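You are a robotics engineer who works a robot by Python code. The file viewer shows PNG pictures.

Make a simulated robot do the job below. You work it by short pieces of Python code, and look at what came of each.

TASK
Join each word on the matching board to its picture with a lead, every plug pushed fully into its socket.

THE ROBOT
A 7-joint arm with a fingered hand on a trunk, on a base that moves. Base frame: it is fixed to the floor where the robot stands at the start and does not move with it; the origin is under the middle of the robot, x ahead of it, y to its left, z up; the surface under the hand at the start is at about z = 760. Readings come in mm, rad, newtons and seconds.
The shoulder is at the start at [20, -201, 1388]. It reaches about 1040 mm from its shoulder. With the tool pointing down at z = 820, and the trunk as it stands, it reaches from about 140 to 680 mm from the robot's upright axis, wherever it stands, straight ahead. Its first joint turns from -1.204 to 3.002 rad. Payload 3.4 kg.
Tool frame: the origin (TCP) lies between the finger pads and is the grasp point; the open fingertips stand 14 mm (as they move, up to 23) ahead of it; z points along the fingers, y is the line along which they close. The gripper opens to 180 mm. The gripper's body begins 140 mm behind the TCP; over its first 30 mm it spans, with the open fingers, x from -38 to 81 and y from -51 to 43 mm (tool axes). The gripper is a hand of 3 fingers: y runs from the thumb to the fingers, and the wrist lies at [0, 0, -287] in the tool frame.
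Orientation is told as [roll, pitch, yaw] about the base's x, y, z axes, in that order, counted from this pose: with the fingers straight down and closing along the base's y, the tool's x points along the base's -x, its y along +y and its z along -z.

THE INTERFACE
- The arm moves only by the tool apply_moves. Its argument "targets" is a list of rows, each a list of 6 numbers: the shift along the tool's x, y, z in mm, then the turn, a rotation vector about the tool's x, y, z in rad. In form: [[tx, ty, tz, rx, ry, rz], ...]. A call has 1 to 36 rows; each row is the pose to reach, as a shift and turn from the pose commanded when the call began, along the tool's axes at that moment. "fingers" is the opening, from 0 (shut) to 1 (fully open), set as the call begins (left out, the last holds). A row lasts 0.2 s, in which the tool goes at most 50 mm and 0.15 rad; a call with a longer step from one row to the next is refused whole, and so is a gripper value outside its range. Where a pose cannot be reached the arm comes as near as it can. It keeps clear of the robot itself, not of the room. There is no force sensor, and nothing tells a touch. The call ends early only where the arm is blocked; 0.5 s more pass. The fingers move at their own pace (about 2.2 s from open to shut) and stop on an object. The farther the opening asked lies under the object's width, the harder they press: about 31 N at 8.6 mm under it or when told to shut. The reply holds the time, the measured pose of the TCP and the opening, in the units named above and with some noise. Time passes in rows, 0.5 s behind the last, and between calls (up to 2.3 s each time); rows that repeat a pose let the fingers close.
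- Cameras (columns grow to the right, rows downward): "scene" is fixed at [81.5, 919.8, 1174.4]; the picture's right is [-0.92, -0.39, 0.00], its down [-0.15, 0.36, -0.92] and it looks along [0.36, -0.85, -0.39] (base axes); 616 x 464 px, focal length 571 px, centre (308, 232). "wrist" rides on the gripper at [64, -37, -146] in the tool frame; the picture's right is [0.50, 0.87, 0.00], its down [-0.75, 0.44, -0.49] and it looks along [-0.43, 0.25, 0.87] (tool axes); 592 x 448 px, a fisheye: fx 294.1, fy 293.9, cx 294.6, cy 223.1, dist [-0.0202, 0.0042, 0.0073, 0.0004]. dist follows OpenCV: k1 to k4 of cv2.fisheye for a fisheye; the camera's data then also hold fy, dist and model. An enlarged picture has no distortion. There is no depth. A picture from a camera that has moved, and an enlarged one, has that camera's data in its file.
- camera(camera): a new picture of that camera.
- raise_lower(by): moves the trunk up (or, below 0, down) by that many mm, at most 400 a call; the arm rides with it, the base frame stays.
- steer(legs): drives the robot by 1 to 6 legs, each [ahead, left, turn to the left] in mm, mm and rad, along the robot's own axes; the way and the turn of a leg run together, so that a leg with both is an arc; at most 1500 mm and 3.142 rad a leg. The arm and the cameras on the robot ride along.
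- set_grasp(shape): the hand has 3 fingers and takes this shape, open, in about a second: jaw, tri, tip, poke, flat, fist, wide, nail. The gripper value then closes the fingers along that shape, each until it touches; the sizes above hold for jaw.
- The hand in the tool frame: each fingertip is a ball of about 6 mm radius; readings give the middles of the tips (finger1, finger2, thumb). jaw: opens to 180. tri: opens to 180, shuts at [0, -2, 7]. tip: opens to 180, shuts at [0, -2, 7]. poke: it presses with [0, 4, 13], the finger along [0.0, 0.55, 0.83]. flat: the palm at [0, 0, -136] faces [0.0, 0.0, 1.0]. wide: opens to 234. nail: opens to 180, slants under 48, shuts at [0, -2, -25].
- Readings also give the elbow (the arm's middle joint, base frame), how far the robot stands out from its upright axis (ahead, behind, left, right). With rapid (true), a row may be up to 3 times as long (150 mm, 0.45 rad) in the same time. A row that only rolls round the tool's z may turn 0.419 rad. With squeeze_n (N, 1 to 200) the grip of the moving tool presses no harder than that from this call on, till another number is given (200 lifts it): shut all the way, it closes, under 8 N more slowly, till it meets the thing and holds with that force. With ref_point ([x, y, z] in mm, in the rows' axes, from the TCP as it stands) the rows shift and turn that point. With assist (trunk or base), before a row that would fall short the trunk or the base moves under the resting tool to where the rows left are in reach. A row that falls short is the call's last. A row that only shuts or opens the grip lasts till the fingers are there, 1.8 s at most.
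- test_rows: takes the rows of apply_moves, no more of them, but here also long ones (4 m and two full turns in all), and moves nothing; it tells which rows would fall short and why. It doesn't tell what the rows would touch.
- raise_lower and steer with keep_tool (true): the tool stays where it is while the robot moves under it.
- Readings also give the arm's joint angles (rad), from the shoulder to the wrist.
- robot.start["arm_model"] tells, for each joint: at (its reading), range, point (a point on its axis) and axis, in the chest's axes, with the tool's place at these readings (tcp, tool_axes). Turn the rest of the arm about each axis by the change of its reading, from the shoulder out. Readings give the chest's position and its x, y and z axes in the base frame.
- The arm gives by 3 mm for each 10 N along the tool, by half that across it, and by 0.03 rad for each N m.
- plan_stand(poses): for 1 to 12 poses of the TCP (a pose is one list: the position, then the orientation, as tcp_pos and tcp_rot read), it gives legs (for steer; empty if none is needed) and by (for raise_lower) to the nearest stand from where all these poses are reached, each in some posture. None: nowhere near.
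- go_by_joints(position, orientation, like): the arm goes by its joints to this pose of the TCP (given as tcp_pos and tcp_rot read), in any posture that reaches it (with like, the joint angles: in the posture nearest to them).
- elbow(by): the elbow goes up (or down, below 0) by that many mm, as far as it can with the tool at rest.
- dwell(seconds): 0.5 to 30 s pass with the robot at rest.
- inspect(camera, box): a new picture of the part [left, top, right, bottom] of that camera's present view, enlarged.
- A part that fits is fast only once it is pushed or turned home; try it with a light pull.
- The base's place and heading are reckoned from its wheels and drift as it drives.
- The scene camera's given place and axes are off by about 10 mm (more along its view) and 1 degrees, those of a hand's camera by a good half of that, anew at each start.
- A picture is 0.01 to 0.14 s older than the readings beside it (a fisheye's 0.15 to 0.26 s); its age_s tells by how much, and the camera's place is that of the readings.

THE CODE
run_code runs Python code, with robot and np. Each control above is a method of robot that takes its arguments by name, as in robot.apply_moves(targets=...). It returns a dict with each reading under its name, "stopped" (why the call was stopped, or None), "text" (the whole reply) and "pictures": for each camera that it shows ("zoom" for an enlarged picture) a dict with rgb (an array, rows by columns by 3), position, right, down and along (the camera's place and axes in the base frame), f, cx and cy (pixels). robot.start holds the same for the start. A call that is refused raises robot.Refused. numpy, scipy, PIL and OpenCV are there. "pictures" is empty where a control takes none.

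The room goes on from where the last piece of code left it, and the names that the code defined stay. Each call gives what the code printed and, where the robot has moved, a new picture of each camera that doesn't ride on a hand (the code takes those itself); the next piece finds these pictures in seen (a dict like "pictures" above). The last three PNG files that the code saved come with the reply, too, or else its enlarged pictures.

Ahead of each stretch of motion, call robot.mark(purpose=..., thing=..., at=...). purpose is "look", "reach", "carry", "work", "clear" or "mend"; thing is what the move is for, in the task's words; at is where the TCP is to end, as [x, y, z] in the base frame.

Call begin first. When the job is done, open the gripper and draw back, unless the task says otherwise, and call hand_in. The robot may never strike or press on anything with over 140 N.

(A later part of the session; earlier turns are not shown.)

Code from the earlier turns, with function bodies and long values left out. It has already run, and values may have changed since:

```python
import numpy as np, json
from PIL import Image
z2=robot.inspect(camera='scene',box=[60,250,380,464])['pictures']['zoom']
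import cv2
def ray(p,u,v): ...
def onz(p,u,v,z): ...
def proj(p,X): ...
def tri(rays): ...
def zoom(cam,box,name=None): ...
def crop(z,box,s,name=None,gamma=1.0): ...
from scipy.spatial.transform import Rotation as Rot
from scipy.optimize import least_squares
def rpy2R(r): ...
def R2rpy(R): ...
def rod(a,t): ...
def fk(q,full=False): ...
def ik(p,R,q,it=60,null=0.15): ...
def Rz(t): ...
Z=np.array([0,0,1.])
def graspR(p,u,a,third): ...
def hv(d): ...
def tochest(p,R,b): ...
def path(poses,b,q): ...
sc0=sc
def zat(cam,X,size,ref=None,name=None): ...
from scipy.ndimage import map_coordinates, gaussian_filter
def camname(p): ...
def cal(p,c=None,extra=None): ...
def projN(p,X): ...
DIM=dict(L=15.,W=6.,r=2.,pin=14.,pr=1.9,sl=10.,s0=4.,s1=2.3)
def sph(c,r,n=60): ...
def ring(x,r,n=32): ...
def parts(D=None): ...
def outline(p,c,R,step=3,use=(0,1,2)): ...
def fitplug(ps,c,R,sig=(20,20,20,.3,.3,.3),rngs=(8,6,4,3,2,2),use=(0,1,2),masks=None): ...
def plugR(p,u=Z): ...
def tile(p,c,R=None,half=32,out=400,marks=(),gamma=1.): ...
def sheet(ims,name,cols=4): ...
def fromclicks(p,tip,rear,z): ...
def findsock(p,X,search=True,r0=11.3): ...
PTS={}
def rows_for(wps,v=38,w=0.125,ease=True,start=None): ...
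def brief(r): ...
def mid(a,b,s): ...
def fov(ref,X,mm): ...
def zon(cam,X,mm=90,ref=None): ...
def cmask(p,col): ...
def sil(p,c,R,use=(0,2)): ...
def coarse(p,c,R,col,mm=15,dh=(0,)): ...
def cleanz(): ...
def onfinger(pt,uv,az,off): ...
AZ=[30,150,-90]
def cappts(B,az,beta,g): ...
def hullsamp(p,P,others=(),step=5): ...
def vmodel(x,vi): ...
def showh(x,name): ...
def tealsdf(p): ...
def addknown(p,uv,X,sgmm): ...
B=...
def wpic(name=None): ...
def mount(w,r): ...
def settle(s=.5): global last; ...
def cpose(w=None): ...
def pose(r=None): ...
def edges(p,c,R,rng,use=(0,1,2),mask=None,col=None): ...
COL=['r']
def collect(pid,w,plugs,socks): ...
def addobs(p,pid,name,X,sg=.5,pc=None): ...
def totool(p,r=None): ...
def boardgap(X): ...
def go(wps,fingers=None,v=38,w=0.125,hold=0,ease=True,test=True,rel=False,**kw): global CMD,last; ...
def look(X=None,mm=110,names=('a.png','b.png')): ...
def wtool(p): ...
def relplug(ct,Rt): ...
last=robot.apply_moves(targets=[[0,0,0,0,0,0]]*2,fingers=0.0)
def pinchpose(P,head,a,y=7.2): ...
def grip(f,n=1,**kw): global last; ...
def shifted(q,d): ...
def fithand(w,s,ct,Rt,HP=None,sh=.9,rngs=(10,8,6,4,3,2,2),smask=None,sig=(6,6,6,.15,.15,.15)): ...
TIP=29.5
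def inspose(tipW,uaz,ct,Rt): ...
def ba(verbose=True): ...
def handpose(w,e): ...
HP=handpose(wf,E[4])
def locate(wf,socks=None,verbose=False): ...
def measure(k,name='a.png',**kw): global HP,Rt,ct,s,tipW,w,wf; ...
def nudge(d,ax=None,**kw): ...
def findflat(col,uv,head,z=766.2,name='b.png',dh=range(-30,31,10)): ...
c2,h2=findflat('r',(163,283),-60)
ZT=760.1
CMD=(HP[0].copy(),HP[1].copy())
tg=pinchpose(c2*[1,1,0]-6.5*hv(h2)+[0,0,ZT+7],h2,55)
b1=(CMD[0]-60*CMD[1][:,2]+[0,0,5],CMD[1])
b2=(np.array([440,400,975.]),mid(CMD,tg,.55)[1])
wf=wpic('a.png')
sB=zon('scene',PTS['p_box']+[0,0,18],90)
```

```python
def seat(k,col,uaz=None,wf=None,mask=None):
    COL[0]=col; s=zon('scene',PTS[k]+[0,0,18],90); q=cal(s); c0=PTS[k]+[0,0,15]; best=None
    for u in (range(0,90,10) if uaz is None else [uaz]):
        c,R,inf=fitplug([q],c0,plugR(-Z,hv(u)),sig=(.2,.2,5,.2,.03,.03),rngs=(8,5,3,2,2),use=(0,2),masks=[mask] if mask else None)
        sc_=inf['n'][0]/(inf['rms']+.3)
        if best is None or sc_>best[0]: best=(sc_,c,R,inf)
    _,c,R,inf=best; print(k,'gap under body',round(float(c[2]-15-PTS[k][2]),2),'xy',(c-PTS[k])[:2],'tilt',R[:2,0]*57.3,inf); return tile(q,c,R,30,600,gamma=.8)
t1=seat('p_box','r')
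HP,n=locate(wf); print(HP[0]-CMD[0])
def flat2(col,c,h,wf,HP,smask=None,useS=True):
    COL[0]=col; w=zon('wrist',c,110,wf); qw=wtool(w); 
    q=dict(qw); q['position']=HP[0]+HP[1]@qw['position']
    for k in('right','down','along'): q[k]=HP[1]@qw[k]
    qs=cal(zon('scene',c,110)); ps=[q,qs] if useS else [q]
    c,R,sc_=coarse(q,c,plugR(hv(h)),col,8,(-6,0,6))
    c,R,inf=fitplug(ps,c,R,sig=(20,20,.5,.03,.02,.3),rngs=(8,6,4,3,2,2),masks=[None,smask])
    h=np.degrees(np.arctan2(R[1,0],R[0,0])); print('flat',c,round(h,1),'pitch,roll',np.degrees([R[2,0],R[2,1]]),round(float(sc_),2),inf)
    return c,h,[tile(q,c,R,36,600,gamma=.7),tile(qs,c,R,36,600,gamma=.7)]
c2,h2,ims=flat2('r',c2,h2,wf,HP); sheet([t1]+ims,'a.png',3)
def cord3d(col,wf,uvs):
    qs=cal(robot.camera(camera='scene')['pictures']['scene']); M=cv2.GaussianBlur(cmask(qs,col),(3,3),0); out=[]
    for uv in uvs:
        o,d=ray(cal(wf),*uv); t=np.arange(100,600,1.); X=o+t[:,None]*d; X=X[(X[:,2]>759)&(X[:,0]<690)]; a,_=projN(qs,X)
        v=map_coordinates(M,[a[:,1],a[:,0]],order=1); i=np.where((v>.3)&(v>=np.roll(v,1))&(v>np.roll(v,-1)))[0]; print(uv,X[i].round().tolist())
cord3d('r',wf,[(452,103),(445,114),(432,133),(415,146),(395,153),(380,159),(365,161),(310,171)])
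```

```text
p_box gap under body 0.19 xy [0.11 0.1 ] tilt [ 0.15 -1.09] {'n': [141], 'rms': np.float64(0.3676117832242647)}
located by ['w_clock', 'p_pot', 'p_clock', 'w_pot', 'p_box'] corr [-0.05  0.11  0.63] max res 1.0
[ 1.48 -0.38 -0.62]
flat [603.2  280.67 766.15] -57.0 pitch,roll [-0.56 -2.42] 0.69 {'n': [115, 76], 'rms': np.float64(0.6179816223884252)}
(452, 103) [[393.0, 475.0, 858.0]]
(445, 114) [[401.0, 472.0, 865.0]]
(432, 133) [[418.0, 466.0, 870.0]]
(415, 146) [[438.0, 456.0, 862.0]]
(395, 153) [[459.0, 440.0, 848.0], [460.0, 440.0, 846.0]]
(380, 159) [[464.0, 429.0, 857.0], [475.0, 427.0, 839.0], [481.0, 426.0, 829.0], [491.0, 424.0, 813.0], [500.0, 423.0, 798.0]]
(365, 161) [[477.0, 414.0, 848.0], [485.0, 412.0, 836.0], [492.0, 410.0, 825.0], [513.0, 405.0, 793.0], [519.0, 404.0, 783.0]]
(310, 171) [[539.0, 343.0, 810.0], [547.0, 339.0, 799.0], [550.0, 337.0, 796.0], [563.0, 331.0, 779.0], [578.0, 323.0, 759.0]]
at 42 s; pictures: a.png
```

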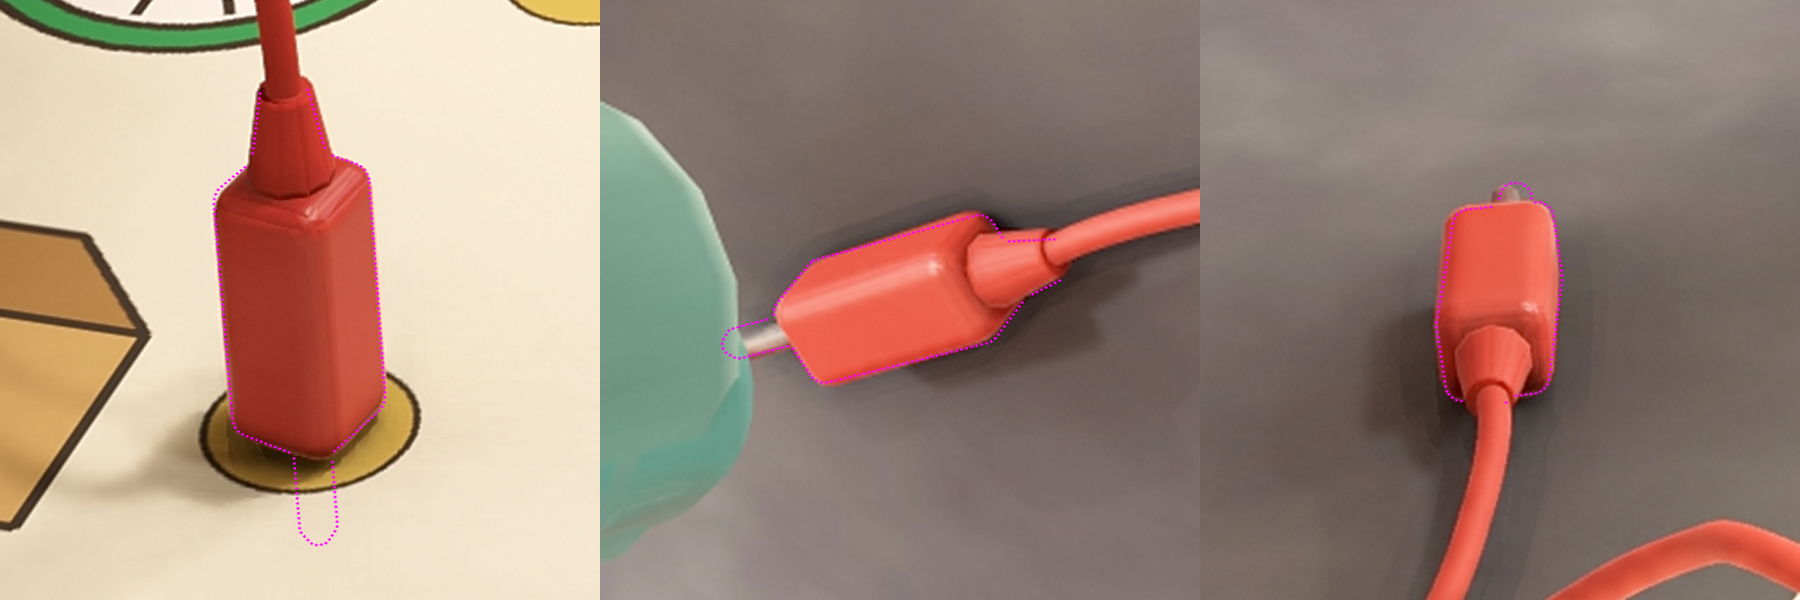

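```python
BC=[onz(cal(z2),*uv,799.65) for uv in [(569,127),(297,95),(12,434)]]
bo=BC[0].copy(); ex=(BC[1]-BC[0]); BLx=np.linalg.norm(ex); ex/=BLx; ey=np.cross(Z,ex); BLy=np.linalg.norm(BC[2]-BC[1]); print(BC,BLx,BLy)
def skel(Rt_=16):
    P=[]
    for f,az in enumerate(AZ):
        d=Rt_-16; pts=np.array([[Rt_,7.3,6.3],[(40 if f<2 else 33)+.9*d,-21,7.5],[(58 if f<2 else 60)+.6*d,-67,9],[35,-134,10]])
        for i in range(3):
            for t in np.linspace(0,1,8):
                a=pts[i]*(1-t)+pts[i+1]*t; P.append(np.r_[hv(az)*a[0]+[0,0,a[1]],a[2]])
    for z in np.arange(-165,-340,-20): P.append([0,0,z,47])
    for az in range(0,360,30): P.append(np.r_[hv(az)*36+[0,0,-144],10])
    P.append([64,-37,-155,25]); return np.array(P)
STAND=['p_box']
def clear(T,Rt_=16,skip=()):
    K=skel(Rt_); X=T[0]+K[:,:3]@T[1].T; L=np.c_[(X-bo)@ex,(X-bo)@ey,X[:,2]]
    dd=np.maximum(np.maximum([0,0,700]-L,L-[BLx,BLy,799.7]),0); out={'board':(np.linalg.norm(dd,axis=1)-K[:,3]).min(),'table':(X[:,2]-K[:,3]).min()-ZT}
    out['wall']=(((np.array([775,-26,0])-X)@hv(6))-K[:,3]).min()
    for k in STAND:
        if k in skip: continue
        d=X-PTS[k]; d[:,2]=d[:,2]-np.clip(d[:,2],0,42); out[k]=(np.linalg.norm(d,axis=1)-K[:,3]).min()-8
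    return {k:round(float(v),1) for k,v in out.items() if v<60}
def clearpath(wps,Rt_=16,skip=(),start=None):
    W=[start or CMD]+list(wps); o={}
    for a,b in zip(W[:-1],W[1:]):
        for t in np.linspace(0,1,9)[1:]:
            for k,v in clear(mid(a,b,t),Rt_,skip).items(): o[k]=min(o.get(k,99),v)
    return o
def pickpose(c,h,dh=0,a=55,back=7.5): return pinchpose(c*[1,1,0]-back*hv(h)+[0,0,ZT+7],h+dh,a)
for dh in (0,-4,-8): print(dh,clear(pickpose(c2,h2,dh)))
tg=pickpose(c2,h2,-5); pre=(tg[0]+[0,0,22],tg[1]); m1=(tg[0]+[-35,25,110],mid(CMD,tg,.8)[1])
print(clearpath([m1,pre]))
robot.mark(purpose='reach',thing='red lead, second plug',at=tg[0].round().tolist())
go([m1,pre],fingers=0.115,rel=True,hold=1)
wf=wpic('b.png')
```

```text
[array([307.2 , 235.78, 799.65]), array([512.87, 273.84, 799.65]), array([446.54, 627.02, 799.65])] 209.16029167650643 359.3534379277261
0 {'board': 3.5, 'table': 0.0}
-4 {'board': 7.2, 'table': 0.0}
-8 {'board': 11.1, 'table': 0.0}
{'board': 13.2, 'table': 22.0}
t 45.2 pos [600.2, 286.4, 799.7] rot [-0.964, 0.001, 0.486] w 21.1 tips [[14.1, 7.8, 6.7], [-14.2, 7.5, 7.1], [-0.2, -16.5, 7.2]] q [1.066, -0.002, -2.176, 0.949, 0.789, -1.595, -0.552] stopped None
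   cam pose [598.53 286.7  799.49] err [ 0.29 -1.9   0.31] [-0.29 -0.02 -0.1 ] rows 12
at 45 s; pictures: scene, b.png
```

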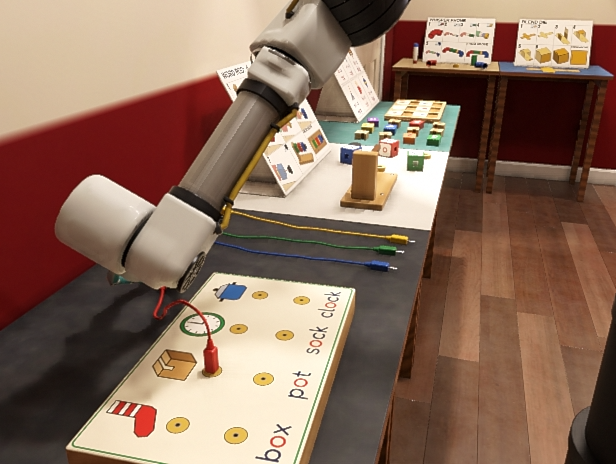

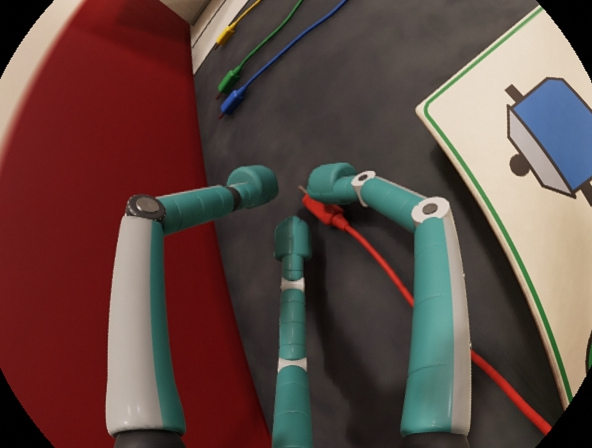

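```python
def est(wf=None):
    a=cpose(wf); b=pose(last); R=Rot.from_matrix([a[1],b[1]]).mean().as_matrix(); return (a[0]+b[0])/2,R
def inworld(w,HP):
    qw=wtool(w); q=dict(qw); q['position']=HP[0]+HP[1]@qw['position']
    for k in('right','down','along'): q[k]=HP[1]@qw[k]
    return q
def flat1(col,c,h,HP,wf=None):
    COL[0]=col; w=zon('wrist',c,110,wf); q=inworld(w,HP); best=None
    for d in ([0,0,0],[2,0,0],[-2,0,0],[0,2,0],[0,-2,0]):
        c_,R,inf=fitplug([q],np.r_[c[:2],ZT+6]+d,plugR(hv(h)),sig=(20,20,.01,.02,.005,.2),rngs=(14,10,8,6,4,3,2,2)); sc_=inf['n'][0]/(inf['rms']+.5)
        if best is None or sc_>best[0]: best=(sc_,c_,R,inf)
    _,c,R,inf=best; h=np.degrees(np.arctan2(R[1,0],R[0,0])); print('flat',c,round(h,1),inf,'pinch in plug',R.T@(HP[0]+HP[1]@[0,7.2,7.3]-c))
    return c,h,R,tile(q,c,R,36,600,gamma=.7)
HP=est(wf); HP=(np.r_[HP[0][:2],(2*HP[0][2]+CMD[0][2])/3],HP[1])
c2,h2,R2,t1=flat1('r',c2,h2,HP,wf); sheet([t1],'a.png')
tg=pinchpose(c2*[1,1,0]-7.5*hv(h2)+[0,0,ZT+7],-62,55); dl=tg[0]-HP[0]; print(dl,clear(tg))
```

```text
flat [602.72 280.53 766.1 ] -53.6 {'n': [114], 'rms': np.float64(0.5788455499445706)} pinch in plug [-4.97  0.46 23.28]
[ -1.97   1.64 -22.27] {'board': 7.3, 'table': 0.0}
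at 45 s; pictures: a.png
```

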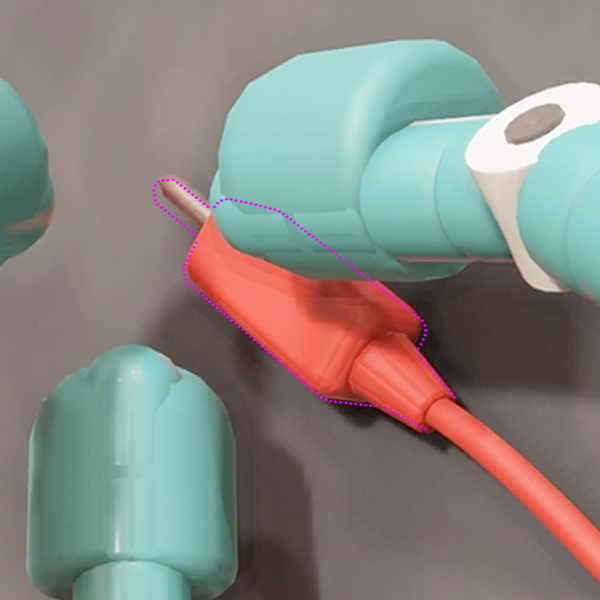

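```python
tg=pinchpose(c2*[1,1,0]-7*hv(-56)+[0,0,ZT+6.9],-61,55); dl=tg[0]-HP[0]
Rn=tg[1]@HP[1].T@CMD[1]
go([(CMD[0]+dl*[1,1,.45],Rn),(CMD[0]+dl,Rn)],v=6,rel=True,ease=False,test=False,hold=1)
wf=wpic(); HP=est(wf); c2,h2,R2,t1=flat1('r',c2,h2,HP,wf); sheet([t1],'a.png')
```

```text
t 46.4 pos [598.1, 289.4, 777.0] rot [-0.954, 0.002, 0.508] w 20.7 tips [[14.6, 8.1, 7.1], [-14.6, 7.4, 6.6], [-0.2, -16.5, 7.2]] q [1.023, -0.028, -2.194, 0.869, 0.775, -1.538, -0.569] stopped None
   cam pose [595.95 289.31 778.6 ] err [-0.83 -0.68  1.79] [-0.08  0.18 -0.15] rows 5
flat [599.87 282.39 766.1 ] -55.7 {'n': [134], 'rms': np.float64(0.38894312588658947)} pinch in plug [-5.56  1.38  1.62]
at 46 s; pictures: scene, a.png
```

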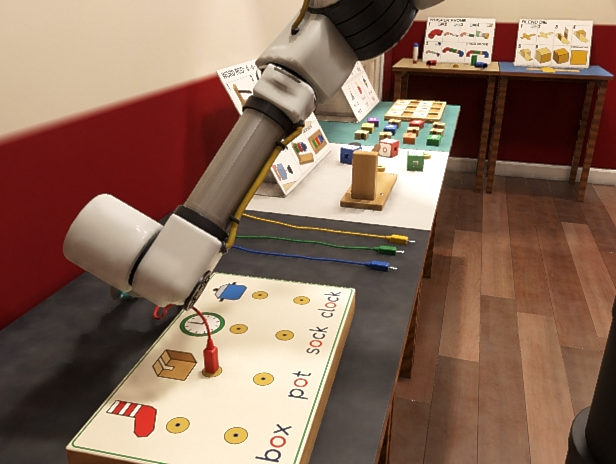

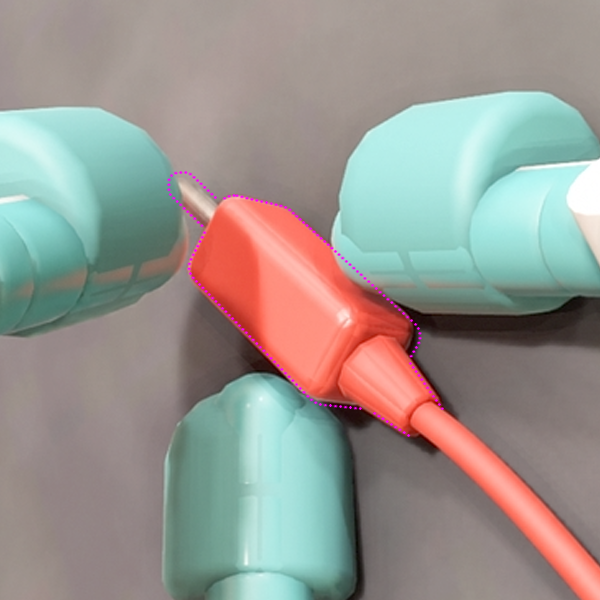

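```python
ct,Rt=HP[1].T@(c2-HP[0]),HP[1].T@R2
grip(0.05)
robot.mark(purpose='carry',thing='red lead, second plug to the word box',at=[320,560,850])
go([(CMD[0]+[0,0,18],CMD[1])],v=7,rel=True,hold=0,ease=False,test=False)
def fitw(ct,Rt,wf=None):
    w=zon('wrist',pose()[0],110,wf); q=wtool(w); best=None
    for c0,R0 in ((ct,Rt),(CT0,RT0)):
        c,R,inf=fitplug([q],c0,R0,sig=(3,3,2,.08,.06,.06),rngs=(14,10,8,6,4,3,2,2)); sc_=inf['n'][0]/(inf['rms']+.5)
        if best is None or sc_>best[0]: best=(sc_,c,R,inf)
    _,c,R,inf=best; print(relplug(c,R),'centre',c,inf); return c,R,tile(q,c,R,34,600)
RT0=graspR(np.array([1.,0,0]),Z,57.5,'T').T; CT0=np.array([-.3,3.8,14.])
ct,Rt,t1=fitw(ct,Rt); sheet([t1],'a.png')
def carryposes(k,uaz,vias,up=14):
    hov=inspose(PTS[k]+[0,0,up],uaz,ct,Rt); return [(np.array(p,float),mid(CMD,hov,s)[1]) for p,s in vias]+[hov]
for ua in (65,185):
    W=carryposes('w_box',ua,[(CMD[0]+[-5,10,55],.1),([520,440,900],.5),([410,570,895],.9)])
    print(ua,robot.test_rows(targets=rows_for(W,34,.12,True,CMD))['text'],clearpath(W,11))
    for q,e,ps in path([CMD]+W,B,np.array(last['joint angles'])): print('  ',q,round(e,3))
```

```text
t 48.1 pos [597.5, 289.2, 777.7] rot [-0.955, 0.0, 0.507] w 14.0 tips [[10.1, 2.9, 6.9], [-9.7, 3.2, 6.5], [0.9, -5.1, 2.9]] q [1.023, -0.028, -2.194, 0.871, 0.775, -1.536, -0.569] stopped None
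t 49.1 pos [597.3, 288.4, 794.5] rot [-0.955, -0.002, 0.507] w 14.4 tips [[10.1, 2.9, 6.9], [-9.2, 2.8, 6.2], [0.9, -5.1, 2.9]] q [1.061, 0.012, -2.169, 0.972, 0.766, -1.585, -0.553] stopped None
   cam pose [597.27 289.58 795.69] err [ 0.49 -0.41  0.88] [ 0.06  0.22 -0.04] rows 3
{'pinch_in_plug': [-7.3, 1.2, -2.6], 'p_tool': [-0.051, -0.557, 0.829], 'a': 56.1} centre [ 0.76  0.47 12.15] {'n': [50], 'rms': np.float64(0.2512118082222918)}
65 every row is in reach
fingertips at the last pose, as now bent (base frame): [[326.0, 547.0, 849.0], [309.0, 556.0, 848.0], [321.0, 559.0, 846.0]] {'board': 16.9, 'table': 26.4}
Traceback (most recent call last):
  File "code47", line 19, in <module>
    for q,e,ps in path([CMD]+W,B,np.array(last['joint angles'])): print('  ',q,round(e,3))
                  ~~~~^^^^^^^^^^^^^^^^^^^^^^^^^^^^^^^^^^^^^^^^^^
  File "code6", line 48, in path
    q,e,ps=ik(*tochest(p0+s*(p1-p0),Rot.from_rotvec(rv*s).as_matrix()@R0,b),q,it=25)
               ~~~~~~~^^^^^^^^^^^^^^^^^^^^^^^^^^^^^^^^^^^^^^^^^^^^^^^^^^^^^
  File "code6", line 42, in tochest
    M=Rz(-b[2]); return M@(p-np.array([b[0],b[1],b[3]]))-np.array([9,-9.7,0]),M@R
                                                 ~^^^
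IndexError: index 3 is out of bounds for axis 0 with size 3
at 49 s; pictures: scene, a.png
```

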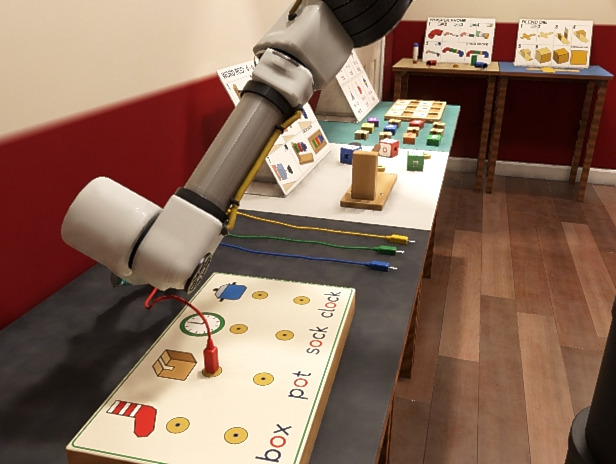

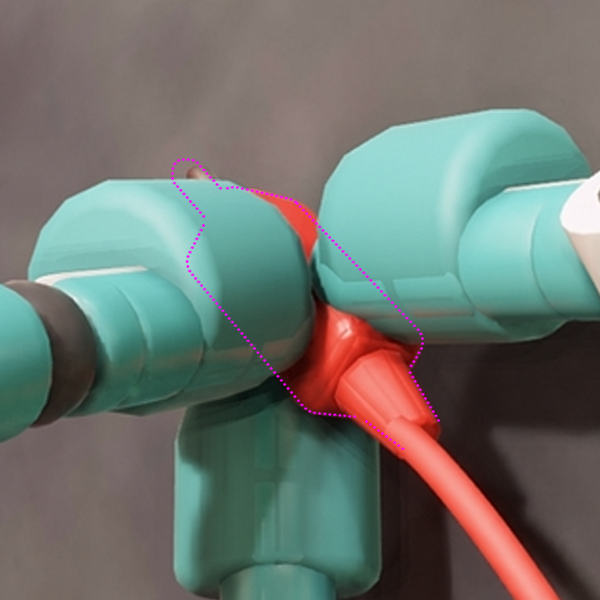

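```python
BASE=(-44.8,404,0.082,1387)
def joints(W):
    for q,e,ps in path([CMD]+W,BASE,np.array(last['joint angles'])): print('  ',q,round(e,3))
for ua in (65,185):
    W=carryposes('w_box',ua,[(CMD[0]+[-5,10,55],.1),([520,440,900],.5),([410,570,895],.9)],16)
    print(ua,robot.test_rows(targets=rows_for(W,34,.12,True,CMD))['text'][:200],clearpath(W,11)); joints(W)
```

```text
65 every row is in reach
fingertips at the last pose, as now bent (base frame): [[326.0, 547.0, 851.0], [309.0, 556.0, 850.0], [321.0, 559.0, 848.0]] {'board': 16.9, 'table': 26.4}
   [ 0.64  0.08 -1.17  1.12 -0.14 -1.79 -1.3 ] 0.0
   [ 1.19  0.07 -1.78  1.43  0.99 -1.78 -1.66] 0.0
   [ 1.19 -0.33 -1.78  0.95  1.4  -1.82 -2.58] 0.0
   [ 1.11 -0.29 -1.83  1.15  1.46 -1.82 -2.6 ] 0.0
185 every row is in reach
fingertips at the last pose, as now bent (base frame): [[316.0, 559.0, 851.0], [316.0, 540.0, 850.0], [308.0, 548.0, 848.0]] {'board': 16.6, 'table': 26.4}
   [ 0.64  0.02 -1.09  1.04 -0.17 -1.8  -0.9 ] 0.0
   [ 0.52 -0.11 -0.88  1.42 -0.11 -1.95 -0.15] 0.0
   [ 0.35 -0.01 -1.2   1.78 -0.15 -1.75  1.01] 0.0
   [-0.12 -0.01 -1.11  1.87 -0.62 -1.5   1.08] 0.0
at 49 s; pictures: scene
```

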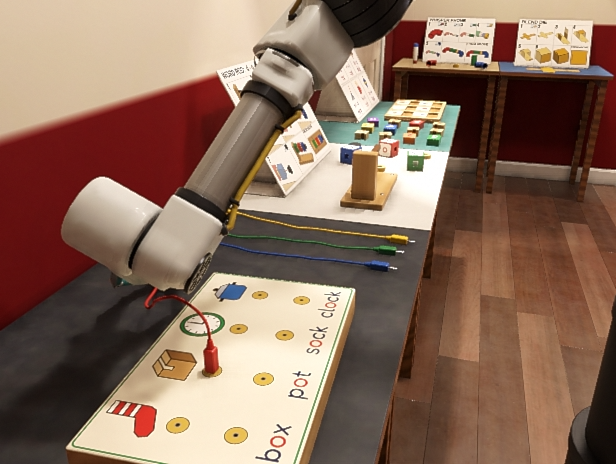

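```python
W=carryposes('w_box',63,[(CMD[0]+[-5,10,55],.1),([515,430,900],.5),([410,550,893],.85)],16)
robot.mark(purpose='carry',thing='red lead, second plug to the word box',at=W[-1][0].round().tolist())
go(W,v=34,w=.12,rel=True,hold=1)
d,ax=measure('w_box'); Image.fromarray(wf['rgb']).save('b.png')
```

```text
t 55.1 pos [320.1, 555.8, 853.4] rot [0.595, 0.05, 2.632] w 11.0 tips [[10.8, 2.8, 5.9], [-9.5, 2.9, 6.4], [0.9, -5.2, 4.4]] q [1.176, -0.307, -1.922, 1.114, 1.58, -1.751, -2.594] stopped None
   cam pose [319.2  556.65 854.37] err [ 1.4  -0.58 -0.51] [-0.17  0.1  -0.16] rows 23
located by ['w_clock', 'p_pot', 'w_sock', 'p_clock', 'w_pot', 'p_box', 'w_box', 'p_sock'] corr [-0.77 -0.79 -0.19] max res 0.6
fit {'pinch_in_plug': [-6.7, 1.5, -3.3], 'p_tool': [-0.034, -0.506, 0.862], 'a': 59.6} tip [  0.33 -14.37  37.06] n [57, 25] med 0.27 shift [ 0.01  0.04 -0.  ]
tip-socket [ 2.07 -2.   15.29] axis deg [-0.95 -3.67] HP-CMD [ 2.02 -0.   -1.29]
at 55 s; pictures: scene, a.png, b.png
```

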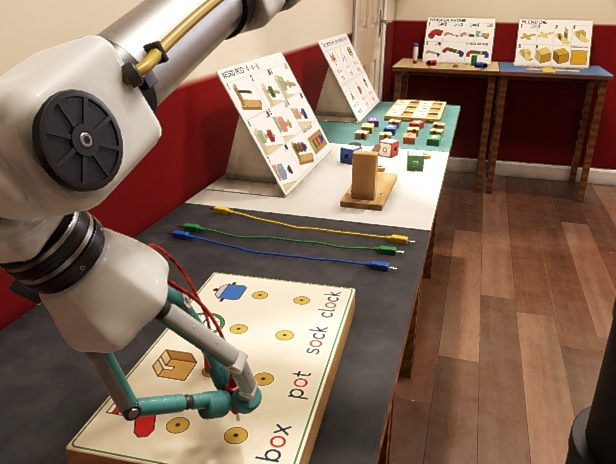

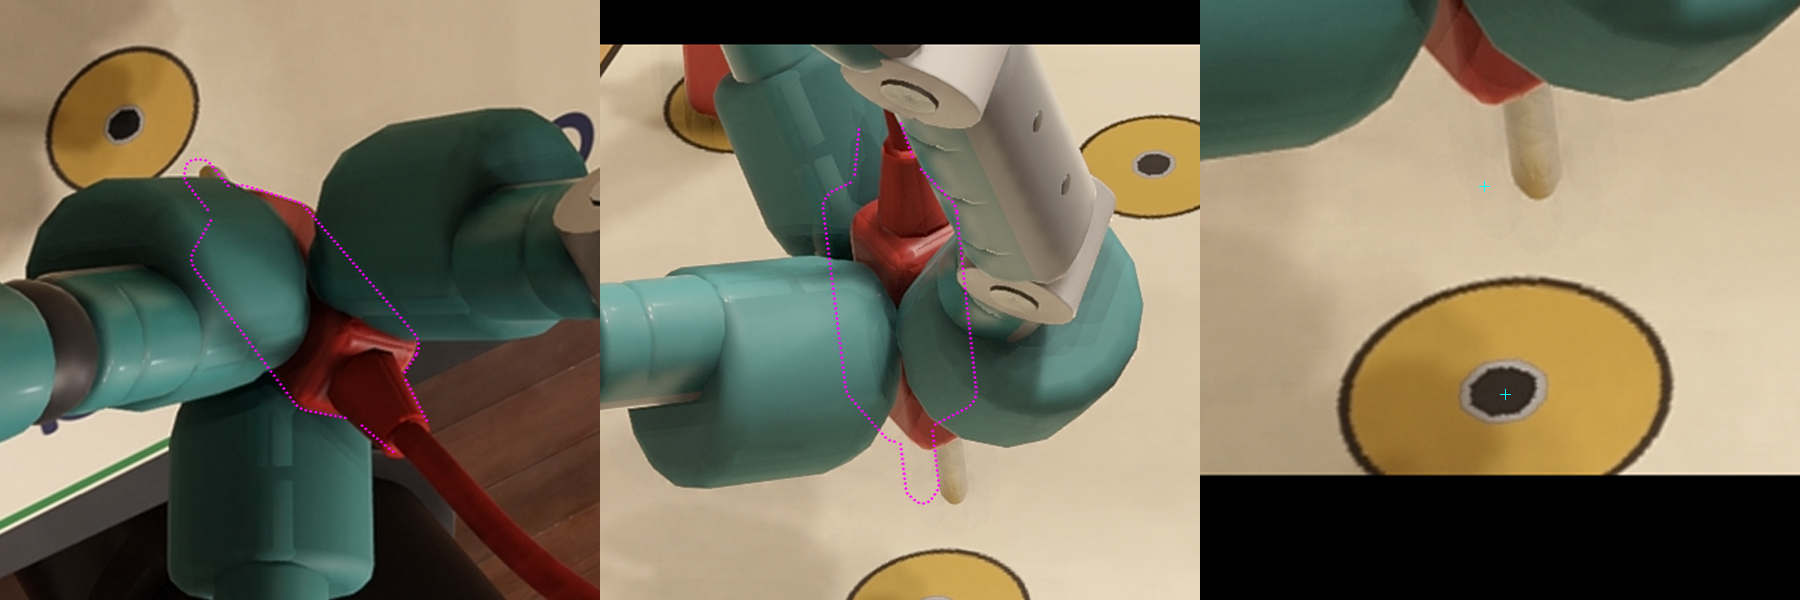

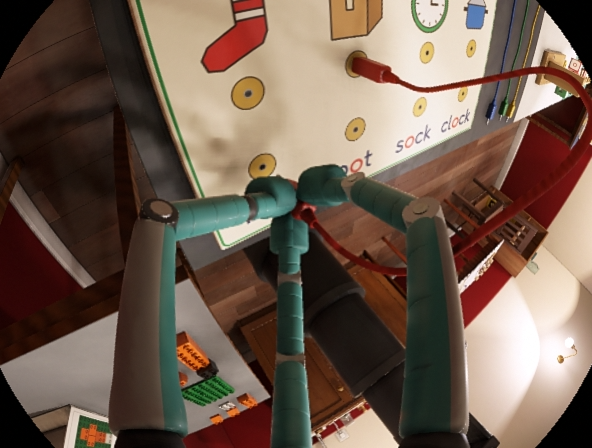

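```python
def fithand(w,s,ct,Rt,HP=None,sh=.9,rngs=(8,6,4,3,2,2),smask=None,sig=(6,6,6,.12,.12,.12),starts=(0,-3,3,6,9,-6)):
    HP=HP or cpose(w); qw=wtool(w); qs=totool(cal(s),HP); sg=np.r_[sig,sh,sh,sh]
    for q in(qw,qs):
        q['_sm']=gaussian_filter(np.sqrt(q['rgb'].astype(float)/255)*255,(0.8,0.8,0)); q['_teal']=tealsdf(q)
    f=lambda x:(ct+x[:3],Rt@Rot.from_rotvec(x[3:6]).as_matrix()); vd=ct-qw['position']; vd/=np.linalg.norm(vd)
    def run(x,rngs):
        for rng in rngs:
            ob=[edges(qw,*f(x),rng),edges(shifted(qs,x[6:]),*f(x),rng,mask=smask)]
            def err(x):
                c,R=f(x); return [((projN(p,c+X@R.T)[0]-E_)*N).sum(1) for p,(X,N,E_) in zip((qw,shifted(qs,x[6:])),ob) if len(X)]
            def res(x):
                e=np.concatenate(err(x)); k=rng/4; return np.r_[np.sign(e)*k*np.sqrt(np.log1p((e/k)**2))/1.5,x/sg]
            x=least_squares(res,x,x_scale=[1,1,1,.03,.03,.03,1,1,1]).x
        e=err(x); return sum(np.exp(-.5*(a/.7)**2).sum() for a in e),x,[len(a) for a in e]
    out=[run(np.r_[vd*t,np.zeros(6)],(12,)+tuple(rngs)) for t in starts]; sc_,x,n=max(out,key=lambda o:o[0])
    c,R=f(x); print('fit',relplug(c,R),'tip',c+TIP*R[:,0],'n',n,'scores',[int(o[0]) for o in out],'shift',x[6:])
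    return c,R,[tile(qw,c,R,34,600),tile(shifted(qs,x[6:]),c,R,34,600,gamma=.7)],x[6:]
d,ax=measure('w_box')
```

```text
located by ['w_clock', 'p_pot', 'w_sock', 'p_clock', 'w_pot', 'p_box', 'w_box', 'p_sock'] corr [-0.77 -0.79 -0.19] max res 0.6
fit {'pinch_in_plug': [-9.0, 0.1, -0.9], 'p_tool': [-0.01, -0.467, 0.884], 'a': 62.2} tip [ -0.3  -11.96  41.1 ] n [52, 65] scores [59, 49, 80, 82, 39, 49] shift [ 0.02  0.12 -0.02]
tip-socket [-0.47 -5.47 13.27] axis deg [-1.03 -6.59] HP-CMD [ 2.02  0.   -1.29]
at 55 s; pictures: a.png
```

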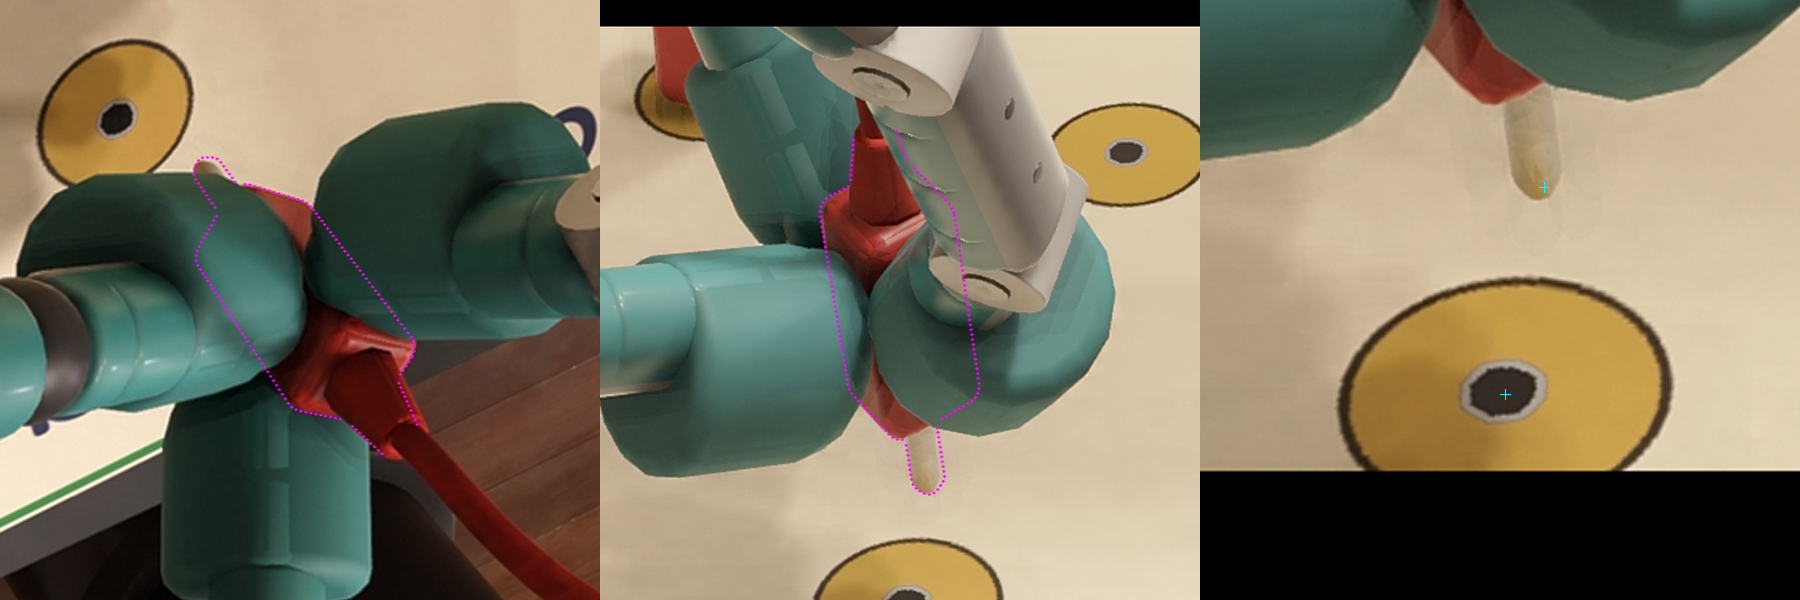

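```python
DIM.update(pin=14.1,pr=1.8); PARTS=parts(); TIP=29.1
robot.mark(purpose='work',thing='red lead, second plug into the socket of the word box',at=(CMD[0]+[0,2,-28]).round().tolist())
nudge([0.2,5.2,-9.5],ax*[.85,.85,1],v=6,w=.05)
d,ax=measure('w_box',starts=(0,-2,2))
```

```text
t 56.3 pos [320.3, 556.8, 844.6] rot [0.502, 0.017, 2.628] w 7.5 tips [[11.6, 3.6, 7.8], [-10.6, 3.8, 8.4], [-0.2, -8.5, 5.7]] q [1.187, -0.225, -1.902, 1.248, 1.539, -1.667, -2.559] stopped None
   cam pose [320.27 557.09 845.55] err [ 2.89 -1.35 -0.89] [-0.28  0.09 -0.15] rows 3
located by ['w_clock', 'p_pot', 'w_sock', 'p_clock', 'w_pot', 'p_box', 'w_box', 'p_sock'] corr [-0.68  0.02 -0.33] max res 0.5
fit {'pinch_in_plug': [-10.0, 0.3, -0.7], 'p_tool': [-0.029, -0.443, 0.896], 'a': 63.7} tip [ -0.91 -11.12  42.22] n [63, 106] scores [102, 62, 101] shift [-0.04 -0.15  0.03]
tip-socket [-0.36 -1.64  3.49] axis deg [-1.83 -1.89] HP-CMD [ 3.05 -0.53 -0.98]
at 56 s; pictures: scene, a.png
```

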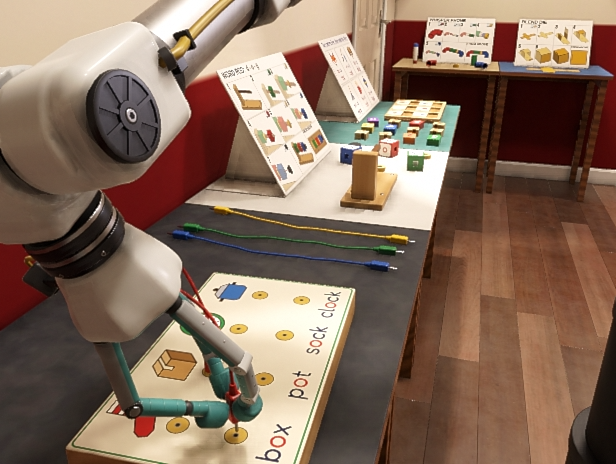

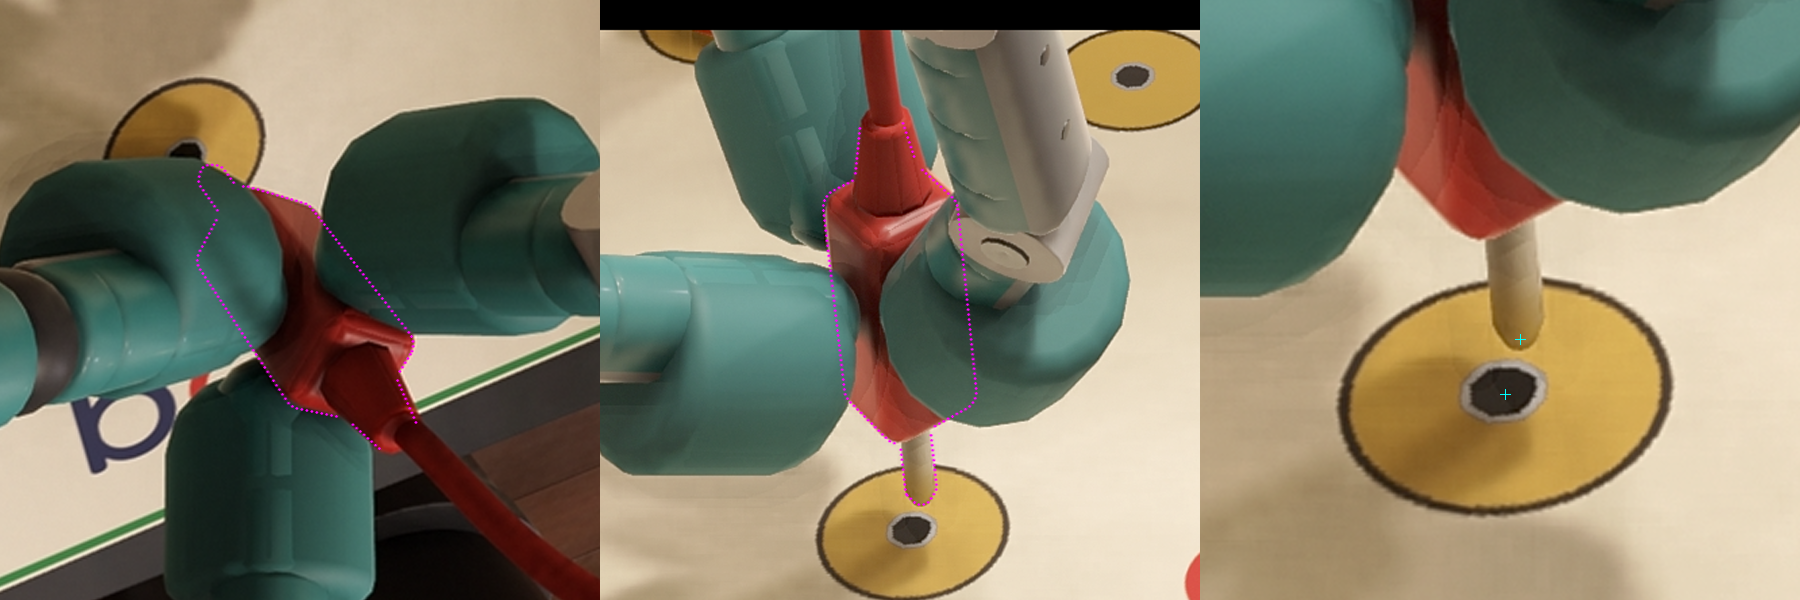

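```python
def adj(d,ax=None,k=.8):
    R=CMD[1]; p=CMD[0]+np.array(d,float)
    if ax is not None:
        dR=Rot.from_rotvec(np.cross(ax*[k,k,1],-Z)).as_matrix(); arm=CMD[1]@(ct+TIP*Rt[:,0]); p=p+arm-dR@arm; R=dR@R
    return p,R
p1,R1=adj([.4,1.7,-1.5],ax)
go([(p1,R1),(p1+[0,0,-9],R1)],v=2.3,w=.03,rel=True,ease=False,test=False)
d,ax=measure('w_box',starts=(0,-2,2))
```

```text
t 58.2 pos [318.1, 557.3, 836.0] rot [0.468, 0.028, 2.628] w 10.4 tips [[10.3, 6.7, 6.4], [-10.5, 6.3, 6.9], [-0.2, -11.1, 7.3]] q [1.178, -0.208, -1.913, 1.285, 1.504, -1.632, -2.531] stopped None
   cam pose [320.02 559.88 836.97] err [3.33 0.86 0.68] [-0.31  0.09 -0.17] rows 6
located by ['w_clock', 'w_sock', 'p_clock', 'w_pot', 'p_box', 'p_sock'] corr [0.59 0.23 1.43] max res 0.5
fit {'pinch_in_plug': [-3.7, -0.1, -1.3], 'p_tool': [-0.05, -0.457, 0.888], 'a': 62.8} tip [-1.74 -9.28 36.04] n [70, 71] scores [79, 78, 62] shift [-0.06 -0.16  0.06]
tip-socket [-1.15  2.1   0.38] axis deg [-0.98  0.96] HP-CMD [2.18 0.05 0.09]
at 58 s; pictures: scene, a.png
```

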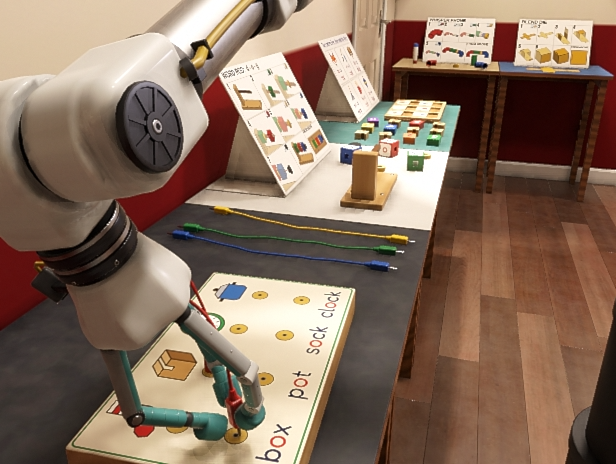

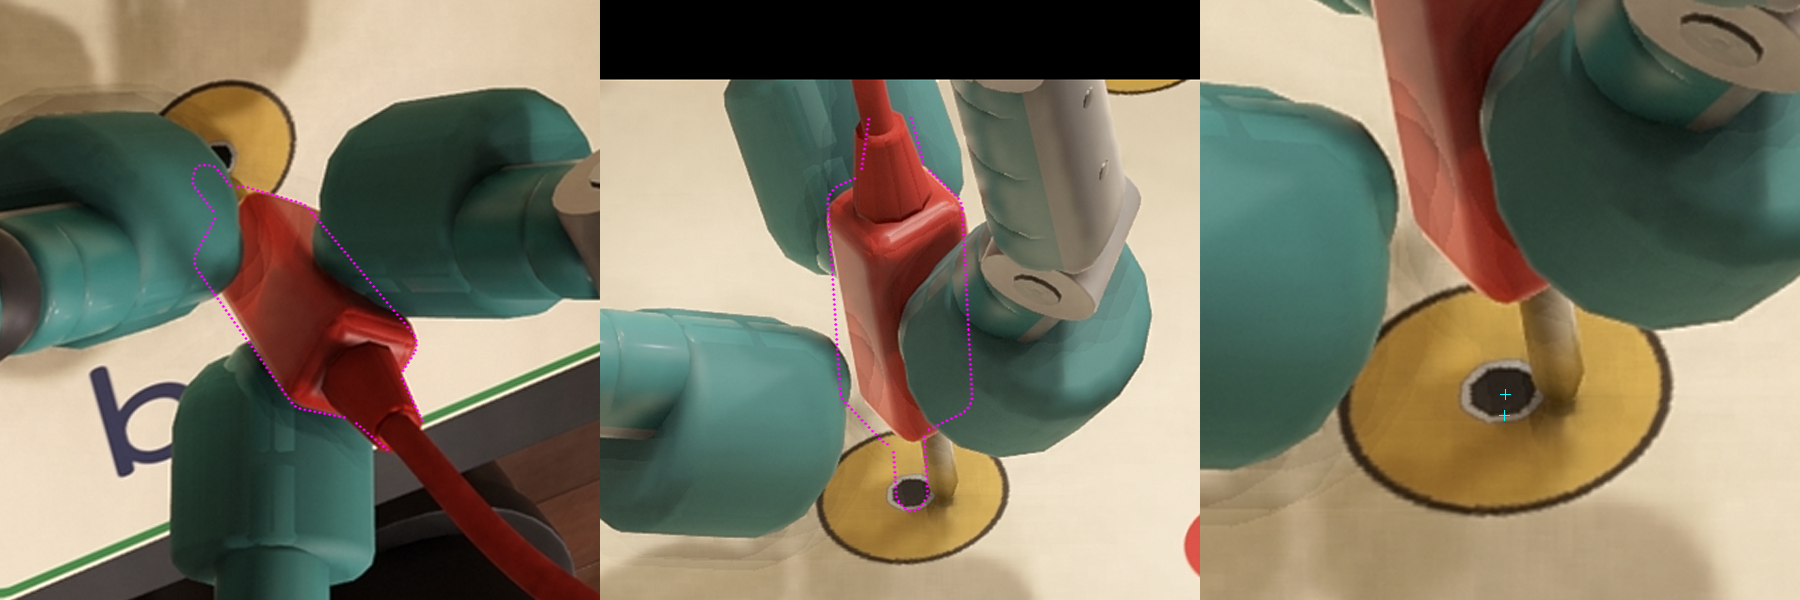

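```python
robot.mark(purpose='mend',thing='red lead, second plug',at=(CMD[0]+[0,0,4]).round().tolist())
p0,R0=CMD
go([(p0,R0),(p0+[0,0,.5],R0),(p0+[0,0,1],R0),(p0+[0,0,4],R0)],fingers=0.02,squeeze_n=13,v=1.4,rel=True,ease=False,test=False)
def fithand(w,s,ct,Rt,HP=None,sh=.9,rngs=(8,6,4,3,2,2),smask=None,sig=(6,6,6,.12,.12,.12),starts=(0,-3,3,6),rots=(0,)):
    HP=HP or cpose(w); qw=wtool(w); qs=totool(cal(s),HP); sg=np.r_[sig,sh,sh,sh]
    for q in(qw,qs):
        q['_sm']=gaussian_filter(np.sqrt(q['rgb'].astype(float)/255)*255,(0.8,0.8,0)); q['_teal']=tealsdf(q)
    f=lambda x:(ct+x[:3],Rt@Rot.from_rotvec(x[3:6]).as_matrix()); vd=ct-qw['position']; vd/=np.linalg.norm(vd)
    def run(x,rngs):
        for rng in rngs:
            ob=[edges(qw,*f(x),rng),edges(shifted(qs,x[6:]),*f(x),rng,mask=smask)]
            def err(x):
                c,R=f(x); return [((projN(p,c+X@R.T)[0]-E_)*N).sum(1) for p,(X,N,E_) in zip((qw,shifted(qs,x[6:])),ob) if len(X)]
            def res(x):
                e=np.concatenate(err(x)); k=rng/4; return np.r_[np.sign(e)*k*np.sqrt(np.log1p((e/k)**2))/1.5,x/sg]
            x=least_squares(res,x,x_scale=[1,1,1,.03,.03,.03,1,1,1]).x
        e=err(x); return sum(np.exp(-.5*(a/.7)**2).sum() for a in e),x,[len(a) for a in e]
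    out=[run(np.r_[vd*t,0,np.radians(r_),0,0,0,0],(12,)+tuple(rngs)) for t in starts for r_ in rots]; sc_,x,n=max(out,key=lambda o:o[0])
    c,R=f(x); print('fit',relplug(c,R),'tip',c+TIP*R[:,0],'n',n,'scores',[int(o[0]) for o in out],'shift',x[6:])
    return c,R,[tile(qw,c,R,34,600),tile(shifted(qs,x[6:]),c,R,34,600,gamma=.7)],x[6:]
d,ax=measure('w_box',starts=(0,-3,3),rots=(-6,0,6,12))
```

```text
t 59.4 pos [318.1, 558.6, 838.5] rot [0.468, 0.028, 2.628] w 10.3 tips [[8.9, 3.1, 5.9], [-8.9, 3.7, 5.7], [0.2, -5.4, 4.1]] q [1.183, -0.206, -1.908, 1.292, 1.506, -1.635, -2.527] stopped None
   cam pose [318.36 559.3  840.68] err [1.67 0.28 0.39] [-0.25  0.02 -0.28] rows 3
located by ['w_clock', 'w_sock', 'p_clock', 'w_pot', 'p_box', 'w_box', 'p_sock'] corr [-1.38 -1.69  0.87] max res 0.8
fit {'pinch_in_plug': [-3.1, -0.4, -1.6], 'p_tool': [-0.021, -0.343, 0.939], 'a': 70.0} tip [-1.18 -5.67 37.26] n [47, 85] scores [68, 66, 89, 89, 49, 60, 60, 92, 51, 61, 90, 60] shift [-0.07 -0.29  0.06]
tip-socket [-2.23 -0.73  3.01] axis deg [-2.92 -6.08] HP-CMD [ 2.41  0.75 -1.83]
at 59 s; pictures: scene, a.png
```

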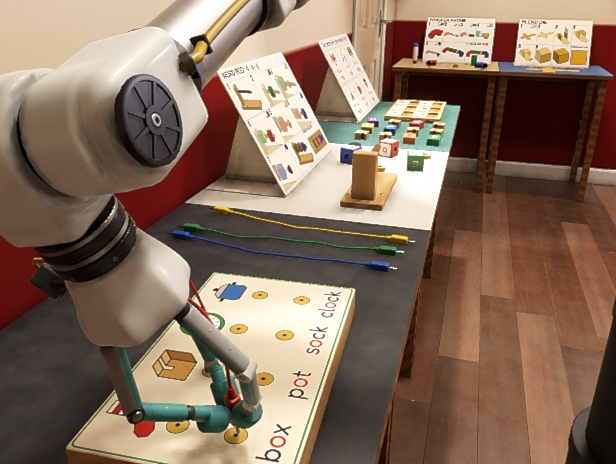

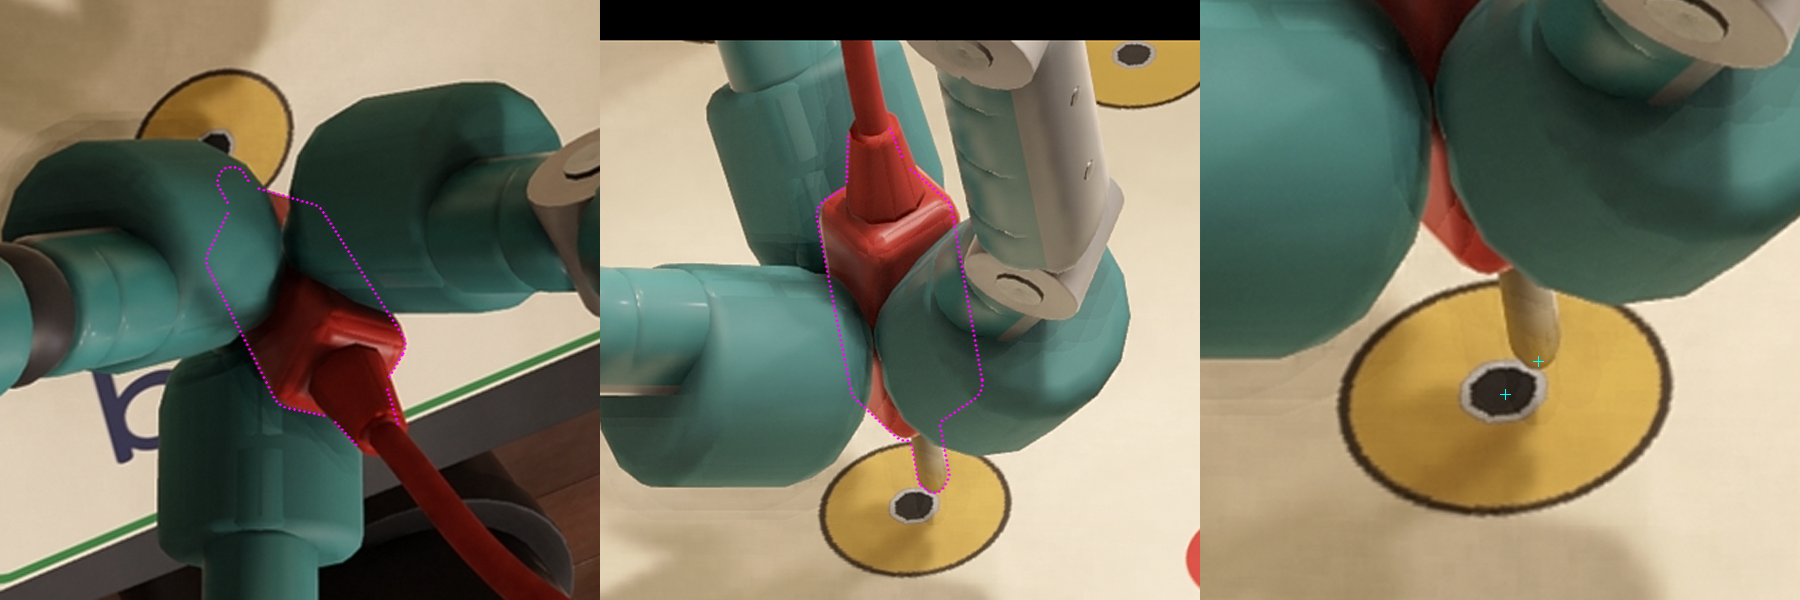

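```python
robot.mark(purpose='work',thing='red lead, second plug into the socket of the word box',at=(CMD[0]+[0,0,-18]).round().tolist())
go([adj([2.2,.7,-1.0],ax,1.0)],v=3,w=.05,rel=True,ease=False,test=False,hold=1)
d,ax=measure('w_box',starts=(0,2),rots=(0,5))
```

```text
t 60.4 pos [318.8, 556.0, 838.3] rot [0.345, 0.02, 2.628] w 10.3 tips [[8.9, 3.1, 5.9], [-8.9, 3.7, 5.7], [0.2, -5.4, 4.1]] q [1.218, -0.105, -1.915, 1.485, 1.44, -1.532, -2.442] stopped None
   cam pose [318.91 556.35 839.3 ] err [ 1.88  0.5  -1.1 ] [-0.08 -0.2  -0.22] rows 4
located by ['w_clock', 'w_sock', 'p_clock', 'w_pot', 'p_box', 'p_sock'] corr [-1.71  0.61 -1.25] max res 2.6
fit {'pinch_in_plug': [-3.6, -0.7, -1.3], 'p_tool': [-0.027, -0.352, 0.936], 'a': 69.4} tip [-1.68 -5.89 37.68] n [46, 107] scores [95, 94, 95, 61] shift [ 0.03  0.03 -0.03]
tip-socket [-0.82  1.2   3.43] axis deg [0.12 0.49] HP-CMD [1.93 1.79 0.08]
at 60 s; pictures: scene, a.png
```

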